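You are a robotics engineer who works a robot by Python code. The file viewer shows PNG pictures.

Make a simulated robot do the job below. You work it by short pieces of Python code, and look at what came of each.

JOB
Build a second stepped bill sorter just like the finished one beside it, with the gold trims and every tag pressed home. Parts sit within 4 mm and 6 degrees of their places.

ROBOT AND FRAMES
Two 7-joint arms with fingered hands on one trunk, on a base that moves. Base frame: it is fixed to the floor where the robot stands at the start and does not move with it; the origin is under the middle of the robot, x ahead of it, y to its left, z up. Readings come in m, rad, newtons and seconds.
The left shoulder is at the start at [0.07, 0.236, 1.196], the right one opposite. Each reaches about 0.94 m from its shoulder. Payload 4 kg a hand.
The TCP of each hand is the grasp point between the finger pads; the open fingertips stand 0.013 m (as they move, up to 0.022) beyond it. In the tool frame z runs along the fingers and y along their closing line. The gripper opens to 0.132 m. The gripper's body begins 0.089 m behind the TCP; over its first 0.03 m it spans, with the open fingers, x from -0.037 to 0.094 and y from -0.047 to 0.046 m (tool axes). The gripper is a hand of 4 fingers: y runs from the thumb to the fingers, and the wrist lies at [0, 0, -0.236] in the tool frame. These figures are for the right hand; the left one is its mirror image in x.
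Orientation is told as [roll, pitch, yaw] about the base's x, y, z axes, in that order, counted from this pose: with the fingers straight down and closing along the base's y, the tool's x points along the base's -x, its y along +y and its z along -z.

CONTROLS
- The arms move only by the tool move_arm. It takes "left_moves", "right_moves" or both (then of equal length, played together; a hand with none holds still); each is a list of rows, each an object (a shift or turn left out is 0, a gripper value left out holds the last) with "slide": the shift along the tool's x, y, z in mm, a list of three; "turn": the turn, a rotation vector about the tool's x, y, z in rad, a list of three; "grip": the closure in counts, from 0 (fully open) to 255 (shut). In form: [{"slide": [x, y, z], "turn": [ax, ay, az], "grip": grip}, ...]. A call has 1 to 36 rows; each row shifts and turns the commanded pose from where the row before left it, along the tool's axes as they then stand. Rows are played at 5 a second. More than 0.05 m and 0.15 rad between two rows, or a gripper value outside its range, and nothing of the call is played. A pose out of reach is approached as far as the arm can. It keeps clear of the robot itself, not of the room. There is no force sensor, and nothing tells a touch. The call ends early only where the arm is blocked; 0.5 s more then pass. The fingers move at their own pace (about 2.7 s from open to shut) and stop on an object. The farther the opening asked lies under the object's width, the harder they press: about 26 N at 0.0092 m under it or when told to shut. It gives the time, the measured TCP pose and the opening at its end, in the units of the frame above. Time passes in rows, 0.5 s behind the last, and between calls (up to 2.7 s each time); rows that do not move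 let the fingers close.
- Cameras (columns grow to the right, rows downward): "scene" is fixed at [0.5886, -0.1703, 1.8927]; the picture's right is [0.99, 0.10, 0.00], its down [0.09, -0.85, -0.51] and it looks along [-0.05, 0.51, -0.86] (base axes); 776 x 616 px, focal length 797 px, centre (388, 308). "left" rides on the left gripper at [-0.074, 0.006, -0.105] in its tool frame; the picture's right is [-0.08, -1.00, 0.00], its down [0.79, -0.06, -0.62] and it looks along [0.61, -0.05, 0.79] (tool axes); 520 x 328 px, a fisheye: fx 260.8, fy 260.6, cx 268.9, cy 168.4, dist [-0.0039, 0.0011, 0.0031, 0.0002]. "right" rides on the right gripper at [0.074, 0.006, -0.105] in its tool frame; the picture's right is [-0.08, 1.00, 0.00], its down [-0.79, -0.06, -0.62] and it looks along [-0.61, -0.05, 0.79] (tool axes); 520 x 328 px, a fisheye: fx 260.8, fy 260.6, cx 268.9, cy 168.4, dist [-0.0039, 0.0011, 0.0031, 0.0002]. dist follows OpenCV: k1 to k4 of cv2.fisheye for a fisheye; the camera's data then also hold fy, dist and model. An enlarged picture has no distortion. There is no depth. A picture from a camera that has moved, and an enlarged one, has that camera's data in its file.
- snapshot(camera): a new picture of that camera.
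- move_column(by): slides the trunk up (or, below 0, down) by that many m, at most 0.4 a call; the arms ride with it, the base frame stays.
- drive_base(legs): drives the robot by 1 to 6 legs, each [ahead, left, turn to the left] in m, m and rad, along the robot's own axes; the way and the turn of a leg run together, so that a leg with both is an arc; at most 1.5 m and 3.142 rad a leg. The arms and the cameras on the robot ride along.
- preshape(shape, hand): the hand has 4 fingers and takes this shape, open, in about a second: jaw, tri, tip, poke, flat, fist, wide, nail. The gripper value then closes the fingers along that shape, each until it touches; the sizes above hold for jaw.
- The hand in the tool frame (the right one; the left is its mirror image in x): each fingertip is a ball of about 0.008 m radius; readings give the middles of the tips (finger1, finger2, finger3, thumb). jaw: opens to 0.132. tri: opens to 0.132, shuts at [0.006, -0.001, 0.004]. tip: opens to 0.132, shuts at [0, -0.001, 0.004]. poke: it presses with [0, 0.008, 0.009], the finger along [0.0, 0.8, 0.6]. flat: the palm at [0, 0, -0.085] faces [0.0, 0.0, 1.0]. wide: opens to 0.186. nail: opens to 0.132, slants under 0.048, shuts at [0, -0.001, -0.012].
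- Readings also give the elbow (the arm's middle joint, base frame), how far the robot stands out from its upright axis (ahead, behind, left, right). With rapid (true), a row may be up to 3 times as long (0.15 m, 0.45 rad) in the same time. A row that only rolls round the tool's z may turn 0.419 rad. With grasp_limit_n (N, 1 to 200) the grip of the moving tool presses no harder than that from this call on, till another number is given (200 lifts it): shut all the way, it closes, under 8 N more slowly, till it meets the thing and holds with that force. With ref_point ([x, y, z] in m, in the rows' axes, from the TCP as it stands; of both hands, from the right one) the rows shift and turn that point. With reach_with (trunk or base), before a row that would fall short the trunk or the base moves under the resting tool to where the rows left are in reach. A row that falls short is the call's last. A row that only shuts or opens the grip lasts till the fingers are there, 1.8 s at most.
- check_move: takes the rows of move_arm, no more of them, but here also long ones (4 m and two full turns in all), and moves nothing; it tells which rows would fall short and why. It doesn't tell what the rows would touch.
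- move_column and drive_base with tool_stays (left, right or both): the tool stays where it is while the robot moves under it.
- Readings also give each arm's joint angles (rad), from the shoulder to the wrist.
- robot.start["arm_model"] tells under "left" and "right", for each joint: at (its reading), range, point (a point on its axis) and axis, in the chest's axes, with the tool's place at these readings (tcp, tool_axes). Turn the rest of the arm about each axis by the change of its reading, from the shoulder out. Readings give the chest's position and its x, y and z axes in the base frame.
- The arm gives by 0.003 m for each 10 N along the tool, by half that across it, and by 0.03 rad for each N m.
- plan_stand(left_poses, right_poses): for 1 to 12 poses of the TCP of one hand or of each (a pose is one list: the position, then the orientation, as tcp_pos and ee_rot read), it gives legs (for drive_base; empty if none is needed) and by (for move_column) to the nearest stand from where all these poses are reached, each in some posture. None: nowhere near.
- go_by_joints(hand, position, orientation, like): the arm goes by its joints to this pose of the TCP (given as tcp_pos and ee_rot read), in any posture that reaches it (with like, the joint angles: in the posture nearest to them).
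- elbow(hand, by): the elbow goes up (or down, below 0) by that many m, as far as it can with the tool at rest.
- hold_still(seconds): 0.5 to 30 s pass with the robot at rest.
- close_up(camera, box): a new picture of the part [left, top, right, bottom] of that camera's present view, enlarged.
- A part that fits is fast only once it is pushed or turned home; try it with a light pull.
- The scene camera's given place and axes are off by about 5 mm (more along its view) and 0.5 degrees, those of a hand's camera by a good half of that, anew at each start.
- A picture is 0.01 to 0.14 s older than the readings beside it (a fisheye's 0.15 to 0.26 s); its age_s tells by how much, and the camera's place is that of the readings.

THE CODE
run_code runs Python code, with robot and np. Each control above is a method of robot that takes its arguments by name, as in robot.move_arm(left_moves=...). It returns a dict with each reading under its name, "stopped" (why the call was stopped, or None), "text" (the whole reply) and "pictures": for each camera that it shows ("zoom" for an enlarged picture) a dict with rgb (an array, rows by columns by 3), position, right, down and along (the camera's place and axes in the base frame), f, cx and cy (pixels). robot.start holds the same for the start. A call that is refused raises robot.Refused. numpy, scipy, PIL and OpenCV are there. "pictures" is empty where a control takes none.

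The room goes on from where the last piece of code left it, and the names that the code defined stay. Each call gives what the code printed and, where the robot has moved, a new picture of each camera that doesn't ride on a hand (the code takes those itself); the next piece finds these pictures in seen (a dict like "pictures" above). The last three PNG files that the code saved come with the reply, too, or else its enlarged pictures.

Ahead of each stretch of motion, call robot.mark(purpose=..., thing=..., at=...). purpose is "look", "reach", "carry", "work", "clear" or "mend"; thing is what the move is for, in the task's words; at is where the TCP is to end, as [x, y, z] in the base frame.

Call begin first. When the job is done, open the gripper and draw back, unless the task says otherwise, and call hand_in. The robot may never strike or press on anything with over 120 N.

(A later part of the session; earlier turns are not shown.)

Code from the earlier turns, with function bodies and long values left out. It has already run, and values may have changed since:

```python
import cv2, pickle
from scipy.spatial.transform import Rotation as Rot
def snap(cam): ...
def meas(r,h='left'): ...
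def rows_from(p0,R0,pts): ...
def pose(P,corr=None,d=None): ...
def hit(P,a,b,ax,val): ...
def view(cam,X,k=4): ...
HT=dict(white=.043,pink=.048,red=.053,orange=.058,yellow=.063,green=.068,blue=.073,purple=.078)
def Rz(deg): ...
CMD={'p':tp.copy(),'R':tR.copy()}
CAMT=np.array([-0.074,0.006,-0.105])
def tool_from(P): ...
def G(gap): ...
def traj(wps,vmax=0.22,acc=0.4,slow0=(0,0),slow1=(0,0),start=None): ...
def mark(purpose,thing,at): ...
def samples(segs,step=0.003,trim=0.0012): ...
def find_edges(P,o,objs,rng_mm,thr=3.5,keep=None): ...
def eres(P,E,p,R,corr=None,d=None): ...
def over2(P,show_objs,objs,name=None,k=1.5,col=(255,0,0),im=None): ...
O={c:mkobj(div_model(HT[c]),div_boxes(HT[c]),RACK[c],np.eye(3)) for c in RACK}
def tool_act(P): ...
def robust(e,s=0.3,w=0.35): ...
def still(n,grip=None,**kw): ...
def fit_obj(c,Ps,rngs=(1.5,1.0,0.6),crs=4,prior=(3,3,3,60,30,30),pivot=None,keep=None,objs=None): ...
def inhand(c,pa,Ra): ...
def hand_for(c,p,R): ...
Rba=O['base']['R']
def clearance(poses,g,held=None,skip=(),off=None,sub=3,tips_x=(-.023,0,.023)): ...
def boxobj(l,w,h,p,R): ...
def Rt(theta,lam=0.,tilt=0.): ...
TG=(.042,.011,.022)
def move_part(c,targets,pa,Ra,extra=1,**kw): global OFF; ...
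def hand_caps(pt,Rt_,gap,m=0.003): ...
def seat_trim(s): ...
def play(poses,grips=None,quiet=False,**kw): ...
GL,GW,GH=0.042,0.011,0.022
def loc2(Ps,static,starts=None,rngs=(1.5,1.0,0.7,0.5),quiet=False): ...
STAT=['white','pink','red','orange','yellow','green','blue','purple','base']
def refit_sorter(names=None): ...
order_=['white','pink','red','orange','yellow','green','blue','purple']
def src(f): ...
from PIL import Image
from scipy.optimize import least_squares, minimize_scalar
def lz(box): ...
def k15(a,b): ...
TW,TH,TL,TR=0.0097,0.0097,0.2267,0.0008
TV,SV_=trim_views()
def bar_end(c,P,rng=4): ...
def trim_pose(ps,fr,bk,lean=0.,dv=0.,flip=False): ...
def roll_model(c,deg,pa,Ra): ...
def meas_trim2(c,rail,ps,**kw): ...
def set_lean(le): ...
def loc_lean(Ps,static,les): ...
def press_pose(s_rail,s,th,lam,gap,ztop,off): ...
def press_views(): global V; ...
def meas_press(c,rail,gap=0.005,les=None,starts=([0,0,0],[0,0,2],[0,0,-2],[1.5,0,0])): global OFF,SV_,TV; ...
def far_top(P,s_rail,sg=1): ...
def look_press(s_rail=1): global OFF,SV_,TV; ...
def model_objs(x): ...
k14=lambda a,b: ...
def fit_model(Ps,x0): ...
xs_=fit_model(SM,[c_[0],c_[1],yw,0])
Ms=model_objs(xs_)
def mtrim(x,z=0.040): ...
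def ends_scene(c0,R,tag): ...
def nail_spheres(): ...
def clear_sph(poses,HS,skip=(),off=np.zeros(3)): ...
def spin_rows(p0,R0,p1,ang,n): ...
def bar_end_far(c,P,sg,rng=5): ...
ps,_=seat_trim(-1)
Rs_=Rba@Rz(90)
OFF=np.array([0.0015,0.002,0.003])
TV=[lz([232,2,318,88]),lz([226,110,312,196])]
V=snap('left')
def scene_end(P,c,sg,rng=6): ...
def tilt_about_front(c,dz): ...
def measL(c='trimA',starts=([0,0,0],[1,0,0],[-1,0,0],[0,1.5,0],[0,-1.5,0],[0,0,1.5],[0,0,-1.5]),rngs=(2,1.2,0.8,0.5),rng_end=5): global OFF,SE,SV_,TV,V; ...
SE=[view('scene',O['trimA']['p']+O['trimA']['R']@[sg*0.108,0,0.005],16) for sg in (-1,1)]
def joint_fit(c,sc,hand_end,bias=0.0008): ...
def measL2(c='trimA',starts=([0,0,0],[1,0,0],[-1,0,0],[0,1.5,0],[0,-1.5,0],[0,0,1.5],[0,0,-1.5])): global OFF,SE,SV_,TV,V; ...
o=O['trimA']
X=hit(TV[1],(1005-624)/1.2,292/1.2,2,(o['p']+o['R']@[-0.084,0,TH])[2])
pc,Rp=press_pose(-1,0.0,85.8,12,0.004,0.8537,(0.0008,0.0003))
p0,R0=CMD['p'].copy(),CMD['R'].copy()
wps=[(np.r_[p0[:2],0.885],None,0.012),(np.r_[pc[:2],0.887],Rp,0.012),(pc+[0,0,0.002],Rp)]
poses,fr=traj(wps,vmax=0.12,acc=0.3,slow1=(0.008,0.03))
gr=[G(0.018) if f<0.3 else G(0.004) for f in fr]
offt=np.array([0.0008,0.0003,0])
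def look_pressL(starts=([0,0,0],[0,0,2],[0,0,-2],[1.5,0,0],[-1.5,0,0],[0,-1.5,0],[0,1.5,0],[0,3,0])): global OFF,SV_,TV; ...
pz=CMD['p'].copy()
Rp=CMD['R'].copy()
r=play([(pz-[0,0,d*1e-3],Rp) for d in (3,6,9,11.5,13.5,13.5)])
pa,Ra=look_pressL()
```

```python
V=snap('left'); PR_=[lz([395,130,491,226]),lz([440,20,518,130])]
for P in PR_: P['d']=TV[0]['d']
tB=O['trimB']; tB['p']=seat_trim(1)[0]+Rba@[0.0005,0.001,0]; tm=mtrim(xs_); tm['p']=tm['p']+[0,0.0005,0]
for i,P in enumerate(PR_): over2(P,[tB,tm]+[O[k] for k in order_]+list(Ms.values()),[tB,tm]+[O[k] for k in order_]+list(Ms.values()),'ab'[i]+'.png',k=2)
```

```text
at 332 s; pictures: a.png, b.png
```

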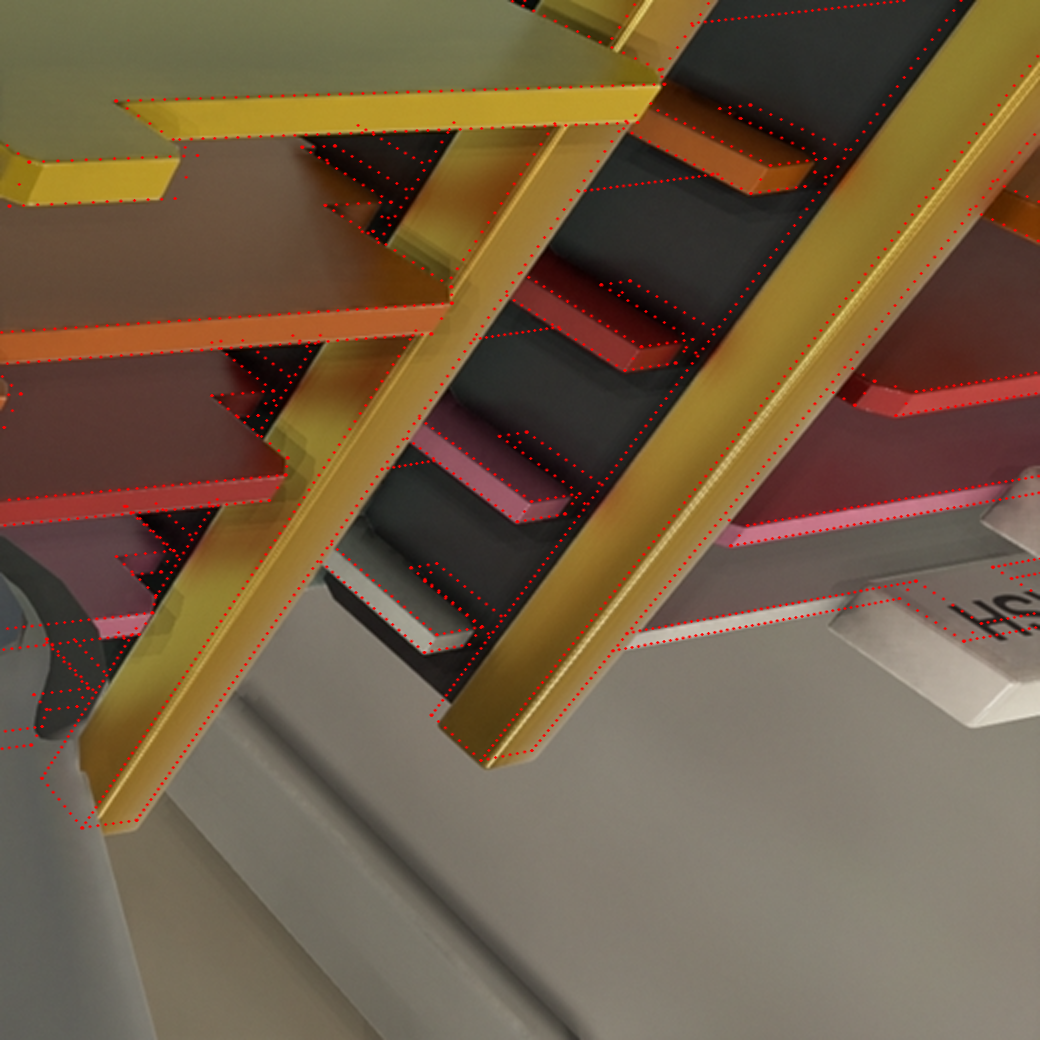

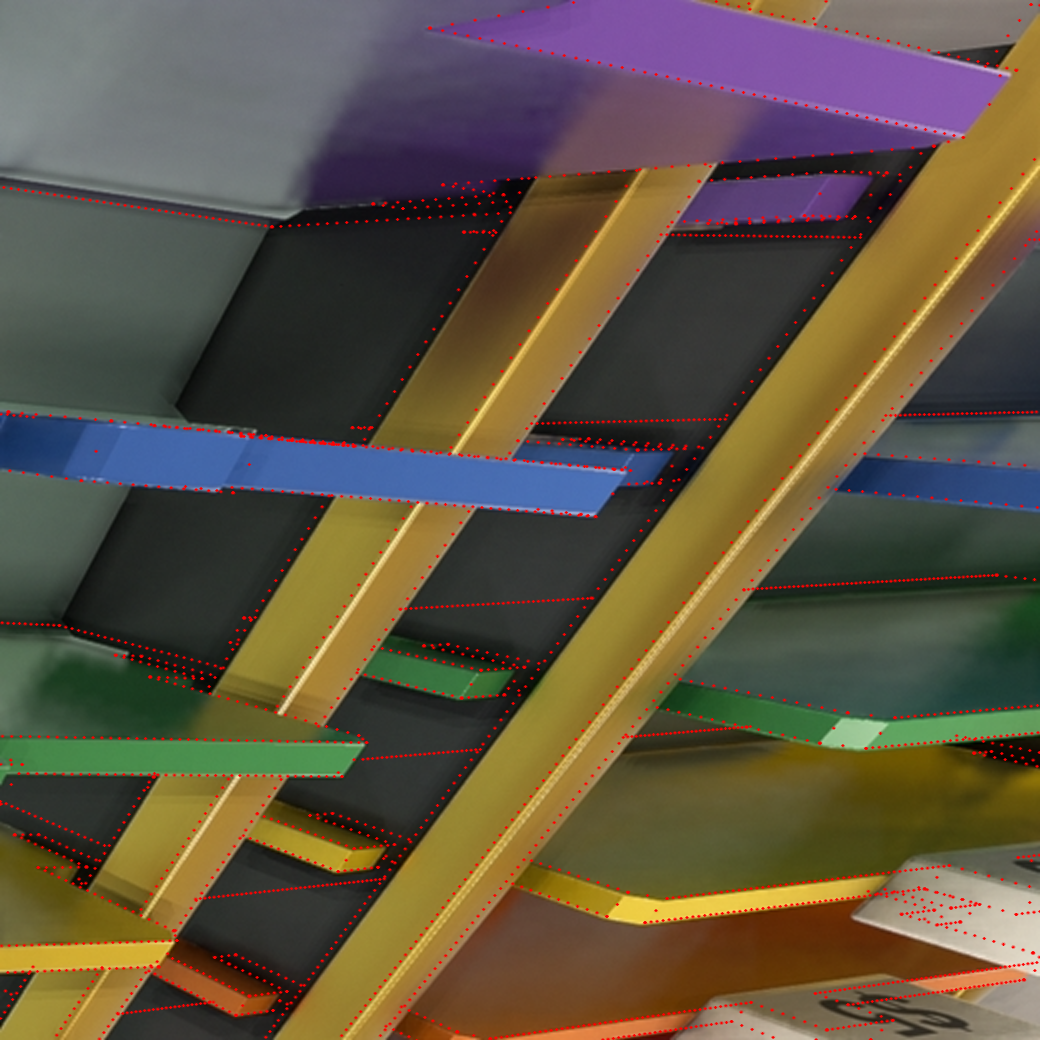

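```python
o=O['trimA']; o['p'],o['R']=ps+[0,0,0.001],Rs_
Rg=Rt(85.8,-3); pg=ps+Rba@[0,-0.084,0]-Rg@np.array([0,-0.0012,0])-np.array([0.0003,0.0008,0]); pg[2]=0.8525
p0=CMD['p'].copy()
wps=[(np.r_[p0[:2],0.886],None,0.008),(np.r_[pg[:2],0.882],Rg,0.01),(pg,Rg)]
poses,fr=traj(wps,vmax=0.12,acc=0.3,slow1=(0.012,0.04))
gr=[None if f<0.3 else G(0.019) for f in fr]
print(len(poses),clearance(poses[2:],0.019,off=offt))
mark('work','gold trim',pg)
r=play(poses+[poses[-1]]*3,gr+[None,255,None],grasp_limit_n=5)
SP=[view('scene',ps+Rba@[0,-0.105,-0.015],16)]
r=play([(pg+[0,0,d*1e-3],Rg) for d in (2,4,4)])
SP.append(view('scene',ps+Rba@[0,-0.105,-0.015],16))
Image.fromarray(np.hstack([over2(P,[O['railL']],[O['railL']],k=0.8) for P in SP])).save('a.png')
```

```text
9 {'pink': np.float64(3.3), 'white': np.float64(2.2), 'railL': np.float64(6.4), 'trimA': np.float64(3.3)}
t 335.8 stop None tcp [0.4426 0.6558 0.8548] dev mm [1.2 0.  2.3] rot dev deg [-0.18 -0.12  0.06] gap 0.0049 q [ 1.57  0.74 -1.97  1.63 -1.22 -0.04 -1.95]
t 336.5 stop None tcp [0.4426 0.6528 0.8574] dev mm [ 1.2 -3.1  0.9] rot dev deg [-0.12 -0.13  0.06] gap 0.0049 q [ 1.58  0.75 -1.96  1.64 -1.23 -0.04 -1.95]
at 337 s; pictures: scene, a.png
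```

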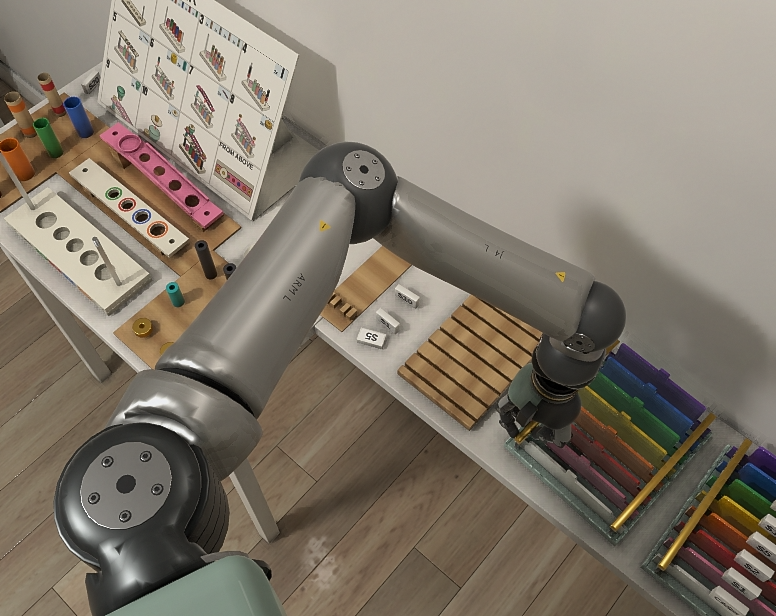

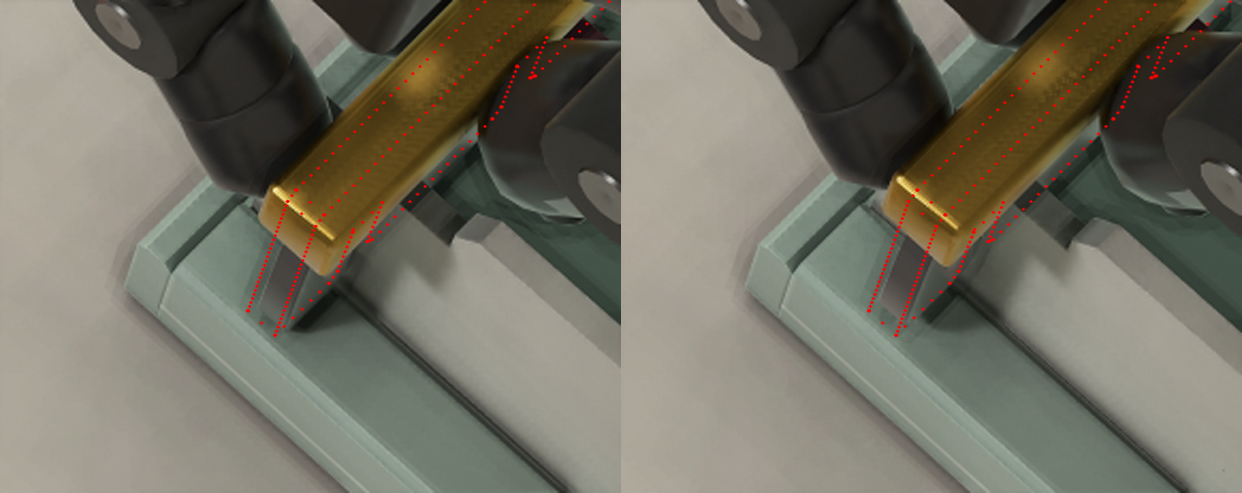

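```python
pd=pg+Rba@[0.0005,0.0003,0]
mark('work','gold trim',pd)
r=play([(pd+[0,0,0.0015],Rg),(pd-[0,0,0.001],Rg),(pd-[0,0,0.002],Rg)])
mark('clear','gold trim',pd+[0,0,0.04])
poses,fr=traj([(pd+[0,0,0.028],None,0.012),(np.array([0.41,0.65,0.892]),None)],vmax=0.15,acc=0.35,start=(pd,Rg))
r=play([(pd-[0,0,0.0015],Rg)]*2+poses,[G(0.018)]*2+[None]*len(poses))
r=robot.preshape(shape='tip',hand='left'); CMD['last']=r; print(r['left_fingertips'],r['left_finger_gap'])
print(GL,GW,GH,type(TG))
for k in ('$1','$10','$5','$100','$2'): print(k,np.round(O[k]['p'],4),np.round(Rot.from_matrix(O[k]['R']).as_euler('xyz',degrees=True),1),O[k]['boxes'],len(O[k]['segs']))
Rg=Rt(268.1,-3); ph=O['$1']['p']-np.array([0.0015,0.002,0]); ph[2]=0.846
p0,R0=CMD['p'].copy(),CMD['R'].copy()
sp=spin_rows(p0,R0,np.array([0.20,0.665,0.88]),-168,10)
poses2,_=traj([(ph,Rg)],vmax=0.2,acc=0.45,slow1=(0.01,0.06),start=sp[-1]); poses=sp+poses2
print([round(Rot.from_matrix(a[1].T@b[1]).magnitude(),2) for a,b in zip([(p0,R0)]+poses[:-1],poses)])
print(robot.check_move(left_moves=rows_from(CMD['p'],CMD['R'],[(p,R,None) for p,R in poses]))['text'][:200])
```

```text
t 337.3 stop None tcp [0.4428 0.6545 0.8529] dev mm [ 0.8 -1.6  2.4] rot dev deg [-0.07 -0.19  0.12] gap 0.005 q [ 1.57  0.74 -1.96  1.63 -1.22 -0.04 -1.95]
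t 339.8 stop None tcp [0.4112 0.6493 0.8935] dev mm [ 1.2 -0.7  1.5] rot dev deg [-0.08 -0.3   0.01] gap 0.0199 q [ 1.65  0.86 -1.94  1.74 -1.3  -0.02 -1.96]
[[-0.0229, 0.0961, -0.0067], [0.0001, 0.0722, 0.006], [0.023, 0.0935, -0.005], [-0.0001, -0.0701, 0.0047]] 0.1317
0.042 0.011 0.022 <class 'tuple'>
$1 [0.1647 0.6696 0.7995] [-0.  -0.  -1.9] [(array([-0.021 , -0.0055,  0.    ]), array([0.021 , 0.0055, 0.022 ]))] 12
$10 [0.1578 0.7242 0.7995] [ 0.  -0.   4.5] [(array([-0.021 , -0.0055,  0.    ]), array([0.021 , 0.0055, 0.022 ]))] 12
$5 [0.1597 0.6421 0.805 ] [90.  -0.  24.2] [(array([-0.021 , -0.0055,  0.    ]), array([0.021 , 0.0055, 0.022 ]))] 12
$100 [-0.1098  0.8191  0.7995] [ 0.  -0.  76.4] [(array([-0.021 , -0.0055,  0.    ]), array([0.021 , 0.0055, 0.022 ]))] 12
$2 [-0.0747  0.8165  0.7995] [ -0.    0.  115.4] [(array([-0.021 , -0.0055,  0.    ]), array([0.021 , 0.0055, 0.022 ]))] 12
[0.19, 0.26, 0.31, 0.35, 0.36, 0.36, 0.35, 0.31, 0.26, 0.19, 0.03, 0.08, 0.1, 0.05, 0.02]
every row is in reach
left fingertips at the last pose, as now bent (base frame): [[0.583, 0.371, 0.859], [0.578, 0.404, 0.845], [0.609, 0.409, 0.857], [0.465, 0.491, 0.838]]
at 341 s; pictures: scene
```

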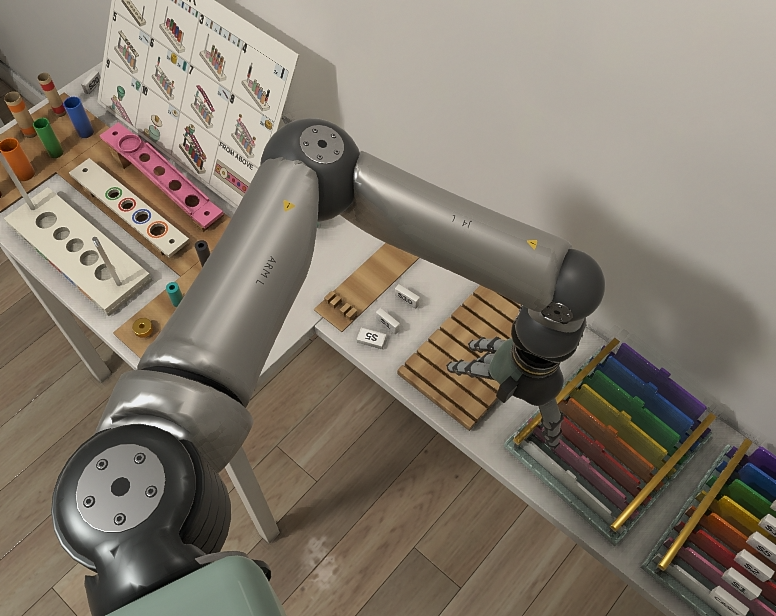

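```python
mark('reach','$1 tag',O['$1']['p']+[0,0,0.02])
r=play(poses+[poses[-1]],[G(0.056)]*(len(poses)+1)); print(r['left_fingertips'])
V=snap('left'); Image.fromarray(V['rgb']).resize((1040,656),Image.LANCZOS).save('a.png')
PT=lz([185,60,365,240]); OFF=np.array([0.0015,0.003,0.003])
PT['caps']=hand_caps(*tool_from(PT),0.056,0.002)
pa,Ra=loc2([PT],['$1','$10','$5'],starts=([0,0,0],[0,2,0],[0,-2,0],[2,0,0],[-2,0,0])); over2(PT,[O[k] for k in ('$1','$10','$5')],O.values(),'b.png',k=2)
```

```text
Traceback (most recent call last):
  File "code252", line 2, in <module>
    r=play(poses+[poses[-1]],[G(0.056)]*(len(poses)+1)); print(r['left_fingertips'])
  File "code121", line 3, in play
    r=_play(poses,grips,quiet,**kw)
  File "code27", line 43, in play
    r=robot.move_arm(left_moves=rows,**kw); CMD['p'],CMD['R']=np.array(ps[-1][0]),ps[-1][1]
Refused: row 1 steps farther than a row can; nothing moved
at 341 s; pictures: scene
```

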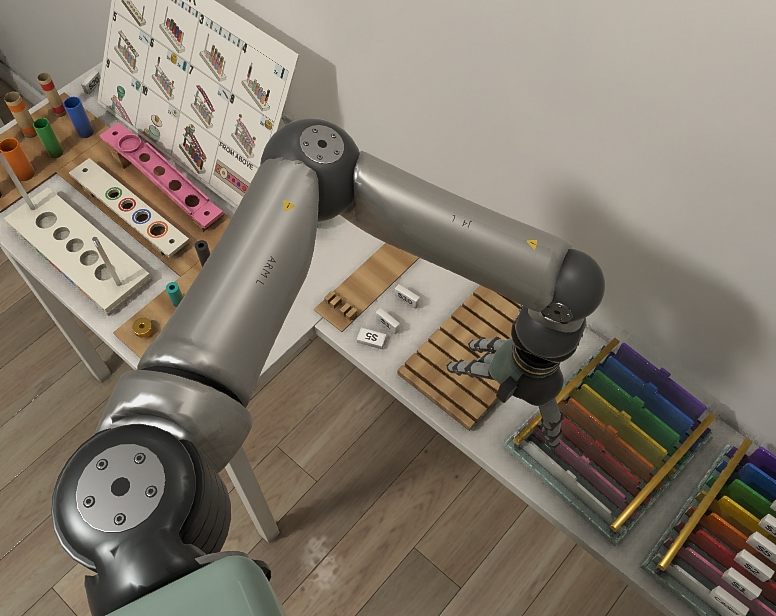

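```python
wps=[(np.array([0.33,0.655,0.888]),Rt(146,-3),0),(np.array([0.25,0.66,0.882]),Rt(207,-3),0),(np.r_[ph[0]+0.004,ph[1],0.868],Rt(262,-3),0.012),(ph,Rg)]
poses,_=traj(wps,vmax=0.243,acc=0.6,slow1=(0.008,0.06))
print(len(poses),max(Rot.from_matrix(a[1].T@b[1]).magnitude() for a,b in zip(poses[:-1],poses[1:])))
r=play(poses+[poses[-1]],[G(0.056)]*(len(poses)+1)); print(r['left_fingertips'])
V=snap('left'); Image.fromarray(V['rgb']).resize((1040,656),Image.LANCZOS).save('a.png')
PT=lz([185,60,365,240]); OFF=np.array([0.0015,0.003,0.003])
PT['caps']=hand_caps(*tool_from(PT),0.056,0.002)
pa,Ra=loc2([PT],['$1','$10','$5'],starts=([0,0,0],[0,2,0],[0,-2,0],[2,0,0],[-2,0,0])); over2(PT,[O[k] for k in ('$1','$10','$5')],O.values(),'b.png',k=2)
```

```text
24 0.14646697926479332
t 345.9 stop None tcp [0.1647 0.6663 0.8466] dev mm [ 1.5 -1.3  0.6] rot dev deg [-0.35 -0.08 -0.08] gap 0.0556 q [ 1.39  1.36 -1.78  1.52 -1.16  0.03  0.5 ]
[[-0.0227, 0.1014, -0.0118], [0.0002, 0.0353, 0.0055], [0.0241, 0.1009, -0.0102], [0.0, -0.038, 0.0044]]
loc [(126, [2.3, 1.3, 5.9]), (126, [2.3, 1.3, 5.9]), (126, [2.3, 1.3, 5.9]), (90, [-0.8, 2.3, 4.5]), (56, [2.2, 0.9, 2.4])] n 191 med 0.13 deg [-0.33 -0.04 -0.16]
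at 346 s; pictures: scene, a.png, b.png
```

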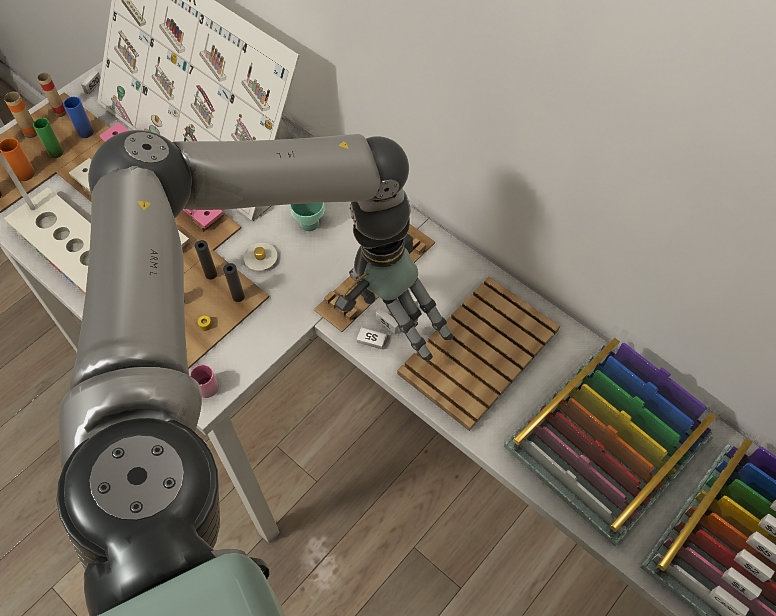

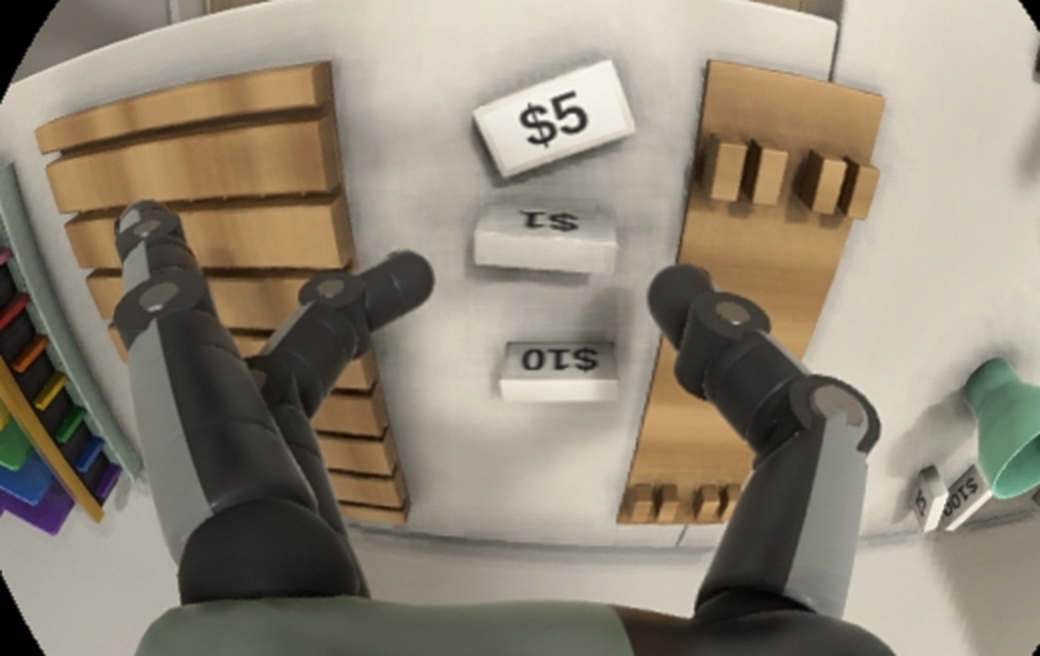

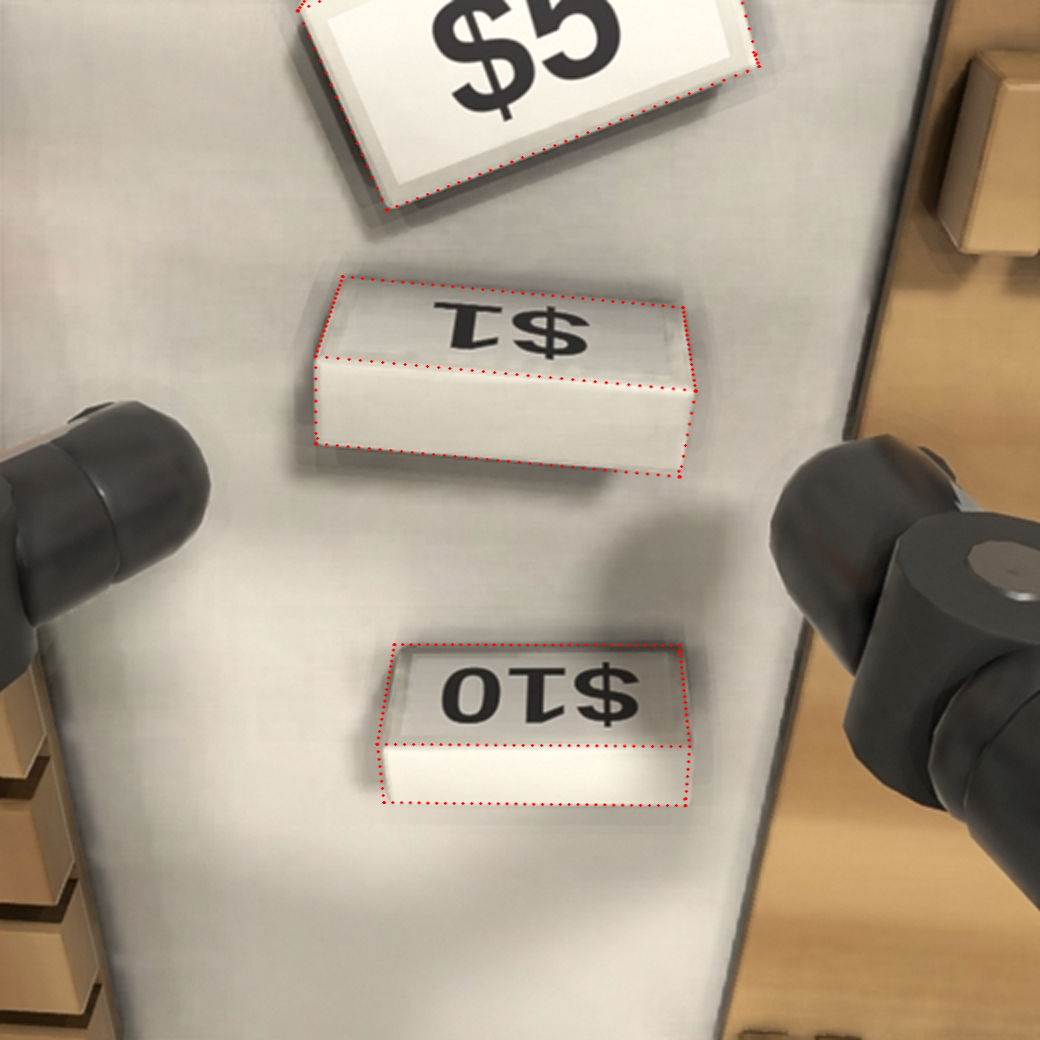

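```python
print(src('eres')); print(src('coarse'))
def set_cam(Ps,off):
    d=np.r_[Ps[0]['Rs'].T@(CMD['p']+off+CMD['R']@CAMT-Ps[0]['C']),np.zeros(3)]
    for P in Ps: P['d']=d
    return tool_act(Ps[0])
def fit_tag_dims(c,P):
    o=O[c]; E=find_edges(P,o,list(O.values()),0.5); C=pose(P)[0]; out=None
    Xl=E['Xl']; d_old=P['d'].copy(); set_cam([P],np.array([0.002,0.003,0.0028]))
    def f(y):
        E2=dict(E); E2['Xl']=Xl*(y[3:6]/np.array([42,11,22])); return np.r_[robust(eres(P,E2,o['p']+np.r_[y[:2]*1e-3,0],o['R']@Rz(y[2]))),(y[4]-11)*0.3]
    s_=least_squares(f,[0,0,0,41.5,11,21.7]); print(c,np.round(s_.x,2),np.round(np.median(np.abs(s_.fun)),3)); P['d']=d_old; return s_.x
y1=fit_tag_dims('$1',PT); y10=fit_tag_dims('$10',PT)
```

```text
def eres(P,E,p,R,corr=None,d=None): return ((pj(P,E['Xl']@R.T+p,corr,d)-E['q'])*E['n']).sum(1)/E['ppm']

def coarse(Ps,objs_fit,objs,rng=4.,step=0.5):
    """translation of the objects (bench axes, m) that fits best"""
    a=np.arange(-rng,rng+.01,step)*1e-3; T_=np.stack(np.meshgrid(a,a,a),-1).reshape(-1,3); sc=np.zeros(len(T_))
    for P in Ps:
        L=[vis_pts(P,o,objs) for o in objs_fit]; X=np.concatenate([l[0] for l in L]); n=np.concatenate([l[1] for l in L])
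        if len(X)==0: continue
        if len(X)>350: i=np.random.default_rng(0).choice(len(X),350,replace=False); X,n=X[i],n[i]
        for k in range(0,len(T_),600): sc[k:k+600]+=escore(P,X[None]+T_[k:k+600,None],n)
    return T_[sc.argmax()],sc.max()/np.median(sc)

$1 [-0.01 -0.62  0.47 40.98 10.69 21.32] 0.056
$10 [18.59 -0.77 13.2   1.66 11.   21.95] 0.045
at 346 s; pictures: none, as the robot has not moved
```

```python
def fit_dims(o,Ps,objs,free_z=False):
    y=np.array([0,0,0,42,11,22.]); p0,R0=o['p'].copy(),o['R'].copy()
    for rng in (1.2,0.7,0.5):
        oo=boxobj(*(y[3:6]*1e-3),p0+np.r_[y[:2]*1e-3,0],Rz(y[2])@R0); obs=[(P,find_edges(P,oo,[oo]+objs,rng,thr=2.0)) for P in Ps]; obs=[a for a in obs if a[1]]; dm=y[3:6].copy()
        def f(y):
            out=[]
            for P,E in obs:
                E2=dict(E); E2['Xl']=E['Xl']*(y[3:6]/dm); out.append(robust(eres(P,E2,p0+np.r_[y[:2]*1e-3,0],Rz(y[2])@R0)))
            return np.r_[np.concatenate(out),(y[3:6]-[41.5,10.8,21.6])*0.1]
        s_=least_squares(f,y); y=s_.x
    print(np.round(y,2),len(s_.fun),np.round(np.median(np.abs(s_.fun)),3)); return boxobj(*(y[3:6]*1e-3),p0+np.r_[y[:2]*1e-3,0],Rz(y[2])@R0)
mt={k:boxobj(GL,GW,GH,Ms[k]['p']+[0,0,HT[k]],Rz(xs_[2])) for k in order_}
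ims=[]
for k in ('pink','red','orange'):
    P=view('scene',mt[k]['p']+[0,0,0.01],12); oo=fit_dims(mt[k],[P],[mt[j] for j in order_ if j!=k]); ims.append(over2(P,[oo],[oo],k=0.8))
P=view('scene',O['$5']['p']+[0,-0.01,0.0],12); oo=fit_dims(O['$5'],[P],[]); ims.append(over2(P,[oo],[oo],k=0.8))
Image.fromarray(np.hstack(ims[:2])).save('a.png'); Image.fromarray(np.hstack(ims[2:])).save('b.png')
```

```text
[ 0.27  0.72  0.14 41.56 11.   21.69] 98 0.038
[ 0.28  0.74  0.07 41.64 11.01 21.72] 99 0.043
[ 0.13  0.81 -0.07 41.5  11.04 21.64] 75 0.057
[ 0.25  0.28 -0.27 41.53 11.23 22.42] 109 0.053
at 346 s; pictures: a.png, b.png
```

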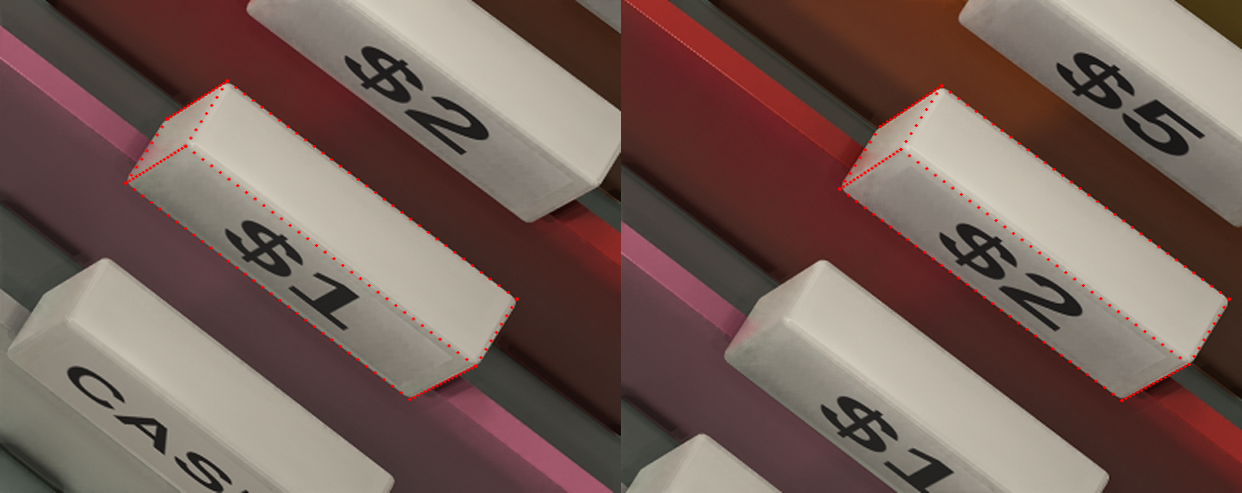

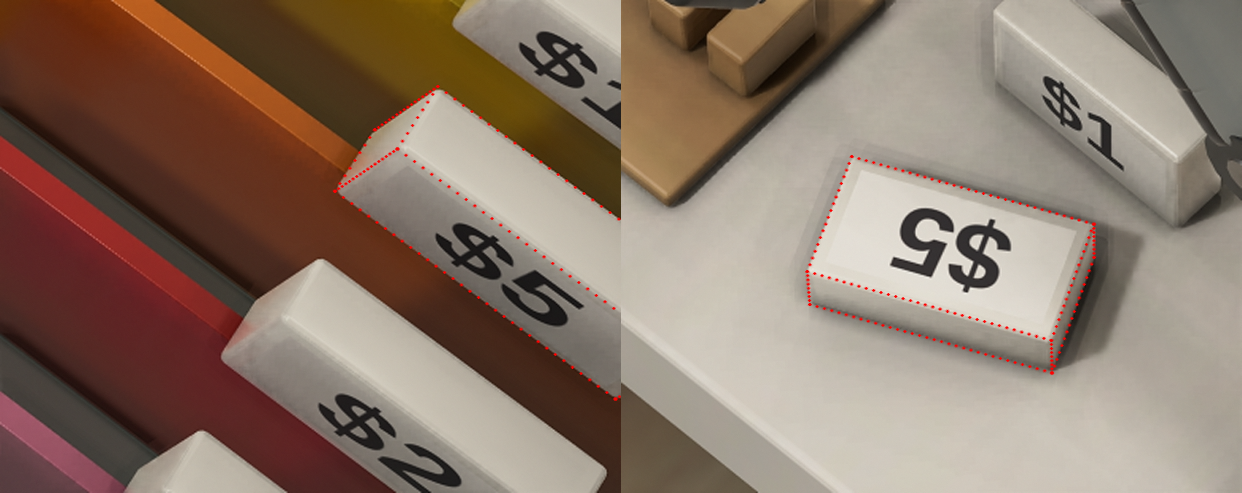

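```python
TIP=np.array([0,-0.0012,0.005])
def tag_grasp(c,th,lam,tilt,offreal,hz=0.0155,dz=0.0008):
    Rg=Rt(th,lam,tilt); pin=O[c]['p']+O[c]['R']@[0,0,hz]
    return pin-Rg@TIP-np.array([offreal[0],offreal[1],dz]),Rg
pg,Rg=tag_grasp('$1',268.4,-2,0,(0.0023,0.0007)); print(pg)
poses,_=traj([(pg+[0,0,0.016],Rg,0.004),(pg,Rg)],vmax=0.07)
r=play(poses+[poses[-1]]*2,[None]*(len(poses)+1)+[255],grasp_limit_n=24)
r=still(1); print(r['left_fingertips'])
V=snap('left'); Image.fromarray(V['rgb']).resize((1040,656),Image.LANCZOS).save('a.png')
PT=lz([200,75,350,225]); pa,Ra=set_cam([PT],np.array([0.0023,0.002,0.0045])); PT['caps']=hand_caps(pa,Ra,0.04,0.002)
fit_obj('$1',[PT],crs=2.5,prior=(3,3,1,30,30,30),pivot=(0,0,0.011)); inhand('$1',pa,Ra); over2(PT,[O[k] for k in ('$1','$10','$5')],O.values(),'b.png',k=2)
```

```text
[0.1635 0.6689 0.8192]
t 348.3 stop None tcp [0.1646 0.668  0.8193] dev mm [ 1.2 -0.9  0.1] rot dev deg [-0.17 -0.06  0.19] gap 0.0366 q [ 1.34  1.33 -1.8   1.49 -1.1   0.01  0.51]
t 348.9 stop None tcp [0.1648 0.6682 0.8202] dev mm [ 1.3 -0.7  1. ] rot dev deg [-0.13 -0.46  0.02] gap 0.0366 q [ 1.34  1.33 -1.79  1.49 -1.1   0.02  0.51]
[[-0.0227, 0.0832, 0.0006], [0.0006, 0.0259, 0.0045], [0.0241, 0.0852, 0.0021], [0.0002, -0.0271, 0.0035]]
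fit $1 [0.1661 0.6706 0.8009] rot deg xyz [ 0.   -0.13 -1.78] [(66, 0.05)]
pinch in part [ 0.5 -0.1 18.1] rel rot [  0.39   2.43 -90.14]
at 349 s; pictures: scene, a.png, b.png
```

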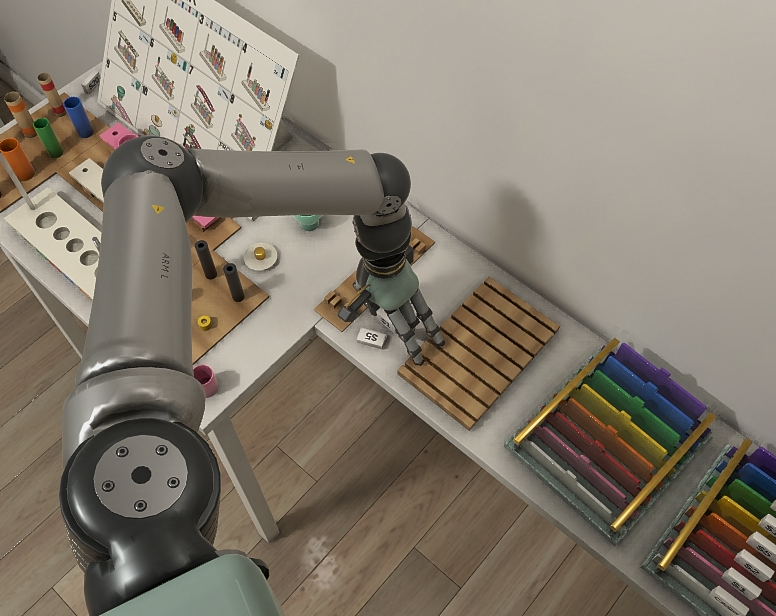

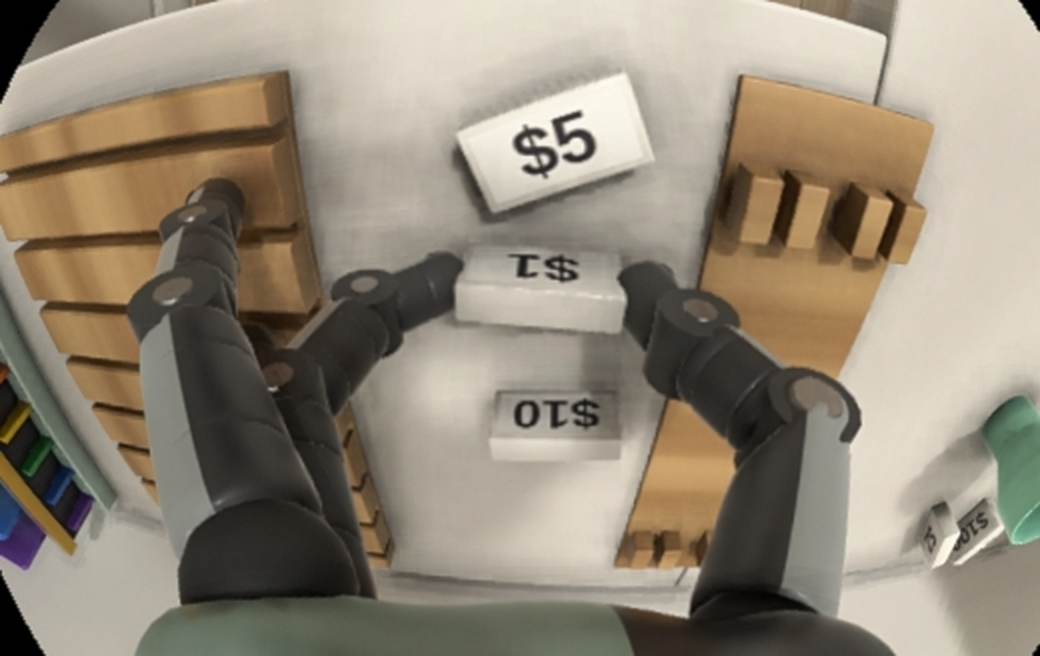

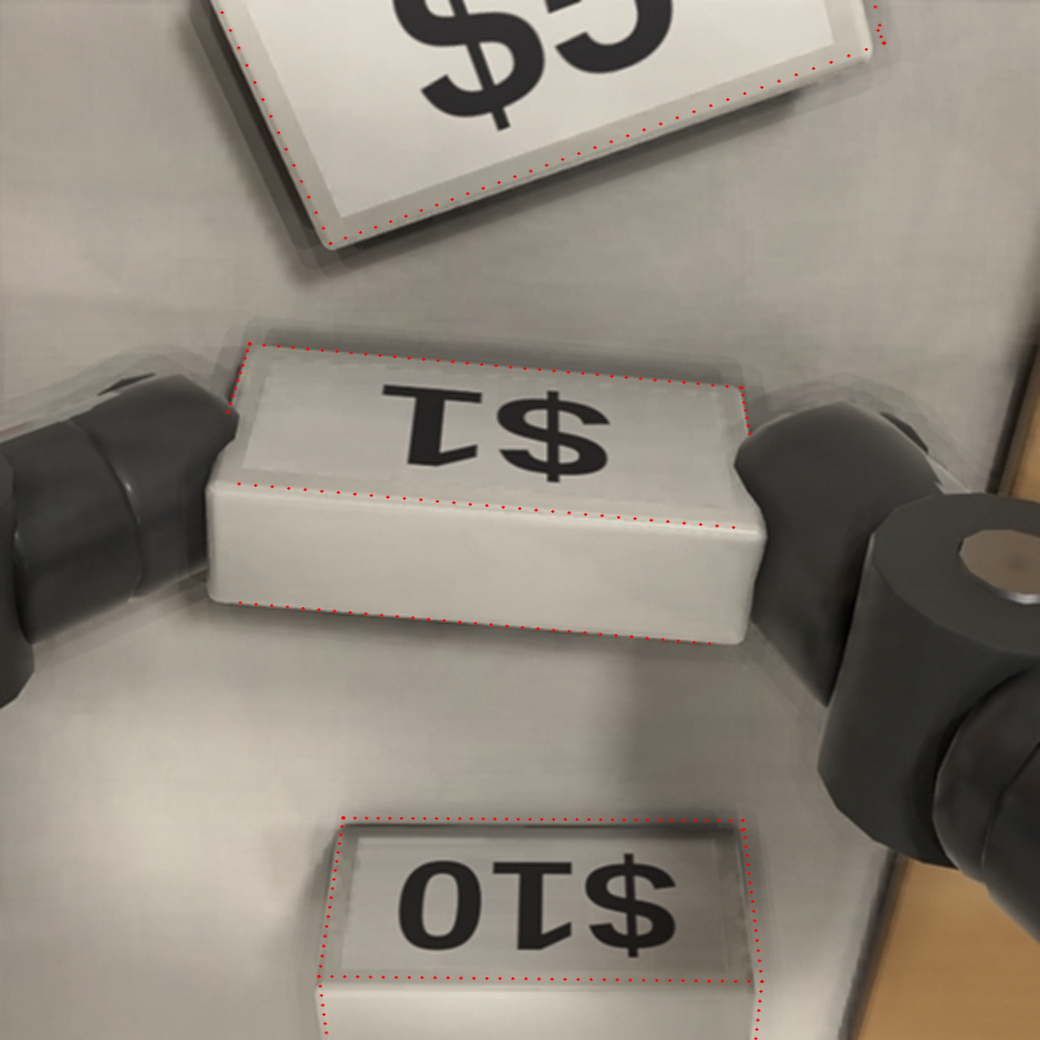

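```python
TAGDIV={'CASH':'white','$1':'pink','$2':'red','$5':'orange','$10':'yellow','$20':'green','$50':'blue','$100':'purple'}
def tag_seat(c):
    o=O[TAGDIV[c]]; return o['p']+o['R']@[0,0,HT[TAGDIV[c]]],o['R']
def tip_spheres(gap=0.04):
    S=[]
    def chain(ch,rs):
        for i in range(len(ch)-1):
            for s in np.linspace(0,1,6): S.append(np.r_[np.array(ch[i])*(1-s)+np.array(ch[i+1])*s,rs[i]*(1-s)+rs[i+1]*s])
    g=gap; f=g/0.132
    chain([(0,.008+g/2,.005),(0,.025+.42*g-.02*f*f,-.004-.018*f*f),(0,.039+.3*g-.029*f*f,-.036-.016*f*f),(0,.028,-.088)],[.008,.0095,.0105,.01])
    chain([(0,-.009-g/2,.0035),(0,-.0225-.42*g+.014*f*f,-.0076-.012*f*f),(0,-.0445-.3*g+.033*f*f,-.036-.011*f*f),(0,-.03,-.085)],[.0095,.011,.0115,.012])
    for x_ in (-.023,.023):
        chain([(x_,.084,.002),(x_,.083,-.02),(x_,.066,-.052),(x_,.028,-.088)],[.008,.0095,.0105,.01])
        chain([(x_,.102,-.011),(x_,.094,-.03),(x_,.072,-.058),(x_,.028,-.088)],[.008,.0095,.0105,.01])
    S+=[[0,.008,-.112,.038],[0,-.008,-.112,.038],[-.078,.006,-.112,.02],[0,0,-.18,.042],[0,0,-.236,.046],[.04,0,-.13,.018]]
    return np.array(S)
def held_clear(c,poses,off,skip=()):
    o=O[c]; Hl=samples(o['segs'],0.005)[0]@o['hR'].T+o['hp']; return clear_sph(poses,np.c_[Hl,np.zeros(len(Hl))],skip=[c]+list(skip),off=off)
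def set_refs():
    O['trimA']['p']=seat_trim(-1)[0]+[0,0,0.001]; O['trimA']['R']=Rba@Rz(90); O['trimB']['p']=seat_trim(1)[0]+[0,0,0.001]; O['trimB']['R']=Rba@Rz(90)
set_refs(); SVs=refit_sorter()
c='$1'; pt,Rt_t=tag_seat(c); OFF=np.array([0.001,0.003,0.003])
ph,Rh=hand_for(c,pt+[0,0,0.015],Rt_t); ph=ph-OFF; p0=CMD['p'].copy()
wps=[(p0+[0.004,0,0.06],None,0.04),(np.array([0.34,ph[1],ph[2]+0.012]),Rh,0.05),(ph+[0,0,0.012],Rh,0.011),(ph,Rh)]
poses,_=traj(wps,vmax=0.22,acc=0.4,slow0=(0.005,0.04),slow1=(0.008,0.05))
print(len(poses),clear_sph(poses,tip_spheres(),skip=[c],off=OFF*[1,0.5,0]),held_clear(c,poses[1:],OFF))
```

```text
white in slot [-0.15 -0.01  0.01] [ 0.04 -0.02  0.09]
pink in slot [-0.13 -0.03  0.02] [-0.4  -0.02  0.05]
red in slot [-0.19 -0.01  0.03] [-0.43 -0.02  0.05]
orange in slot [-0.18  0.01  0.04] [-0.39 -0.02  0.05]
yellow in slot [-0.09  0.01  0.05] [-0.35 -0.03  0.05]
green in slot [-0.28  0.02  0.02] [-0.36 -0.01  0.07]
blue in slot [-0.18 -0.01  0.03] [-0.41 -0.    0.07]
purple in slot [-0.24  0.02  0.01] [-0.39  0.    0.07]
13 {'bars': 6.2, 'shelf': 6.2} {'pink': 6.0}
at 349 s; pictures: 1783_zoom.png, 1785_zoom.png, 1787_zoom.png
```

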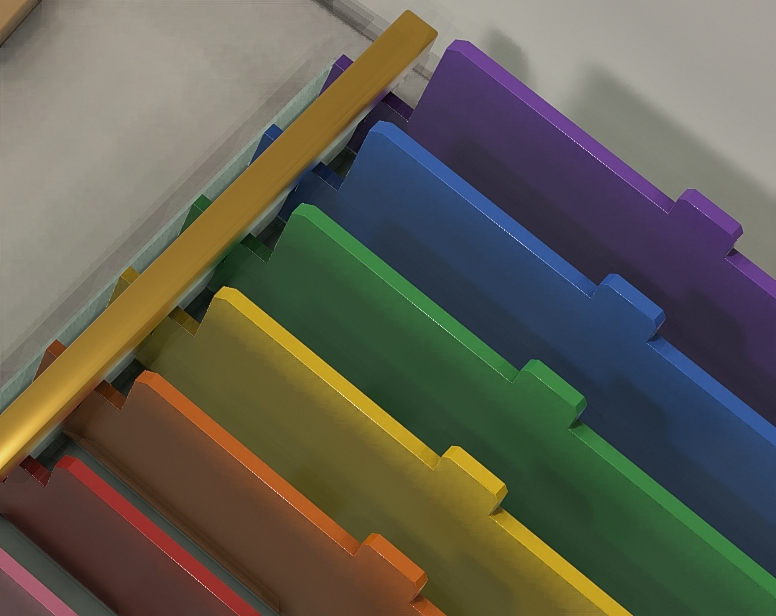

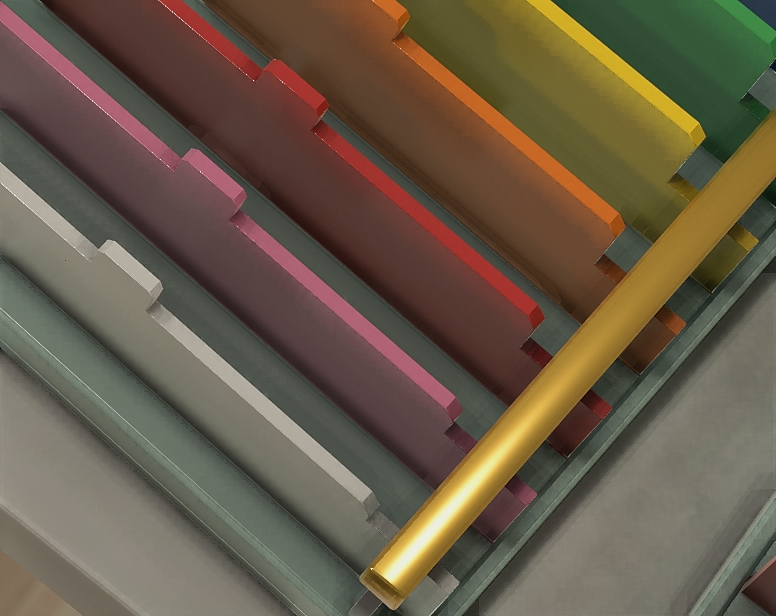

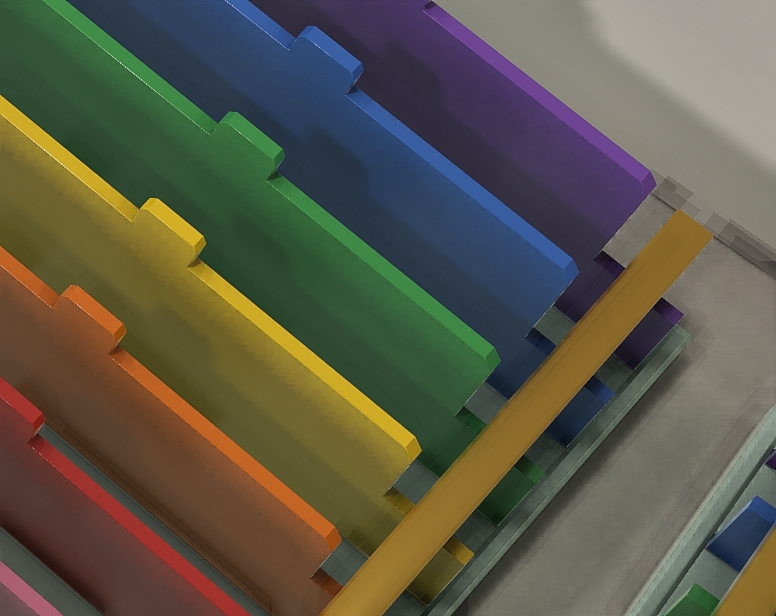

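```python
mark('carry','$1 tag',ph-[0,0,0.014])
r=play(poses+[poses[-1]])
def static_now(): return STAT
def meas_tag(c,starts=([0,0,0],[1.5,0,0],[-1.5,0,0],[0,1.5,0],[0,-1.5,0],[0,0,1.5],[0,0,-1.5]),fit=True,show=True,zprior=3):
    global OFF,V,PT,SV_
    V=snap('left'); o=O[c]
    PT=lz([215,85,335,205]); SV_=[lz([170,30,380,240]),lz([300,20,480,150]),lz([60,10,260,140]),lz([200,160,350,300])]
    for P in [PT]+SV_: P['caps']=hand_caps(*tool_from(P),0.04,0.002)
    o['p']=CMD['p']+OFF+CMD['R']@o['hp']; o['R']=CMD['R']@o['hR']
    pa,Ra=loc2(SV_+[PT],STAT,starts=starts); OFF=pa-CMD['p']; o['p']=pa+Ra@o['hp']; o['R']=Ra@o['hR']
    if fit:
        PT['caps']=[]; fit_obj(c,[PT],crs=0,rngs=(1.2,0.7,0.4),prior=(3,3,zprior,40,30,30),pivot=(0,0,0.015),keep=lambda X:(np.abs(X[:,0])<0.017)|(X[:,2]<0.005)|(X[:,2]>0.0215)); inhand(c,pa,Ra)
    tag_report(c)
    if show:
        so=[O[k] for k in STAT+[c]]
        Image.fromarray(np.hstack([over2(PT,so,O.values(),k=1.2),over2(SV_[0],so,O.values(),k=1.2)])).save('a.png')
    return pa,Ra
def tag_report(c):
    o=O[c]; pt,R_=tag_seat(c); e=R_.T@(o['p']-pt)*1e3; a=Rot.from_matrix(R_.T@o['R']).as_euler('xyz',degrees=True); a[2]=(a[2]+90)%180-90
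    print(c,'rel. seat mm',np.round(e,2),'deg',np.round(a,2)); return e,a
pa,Ra=meas_tag(c); Image.fromarray(V['rgb']).resize((1040,656),Image.LANCZOS).save('b.png')
ST=view('scene',O[c]['p'],12); over2(ST,[O[c],O['pink']],[O[c],O['pink']],'c.png',k=1.2)
```

```text
t 351.9 stop None tcp [0.528  0.6605 0.8874] dev mm [ 0.3 -1.1  2.3] rot dev deg [-0.06 -0.36 -0.14] gap 0.0365 q [ 1.62  0.6  -1.93  1.55 -1.2   0.07  1.25]
loc [(419, [3.3, -1.2, 7.0]), (188, [3.5, 1.6, 4.8]), (171, [2.0, 4.2, 2.6]), (145, [2.5, 1.7, 4.5]), (132, [2.9, 1.4, 5.0]), (121, [2.1, 3.3, 3.6]), (120, [1.6, 1.6, 5.0])] n 529 med 0.05 deg [-0.11 -0.18 -0.24]
fit $1 [0.5306 0.6604 0.8696] rot deg xyz [-0.8  -0.28 -4.24] [(56, 0.01)]
pinch in part [ 0.4 -0.3 18. ] rel rot [  1.09   1.64 -89.97]
$1 rel. seat mm [ 2.75 -4.11 19.07] deg [-0.41 -0.26 -0.08]
at 352 s; pictures: scene, a.png, b.png, c.png
```

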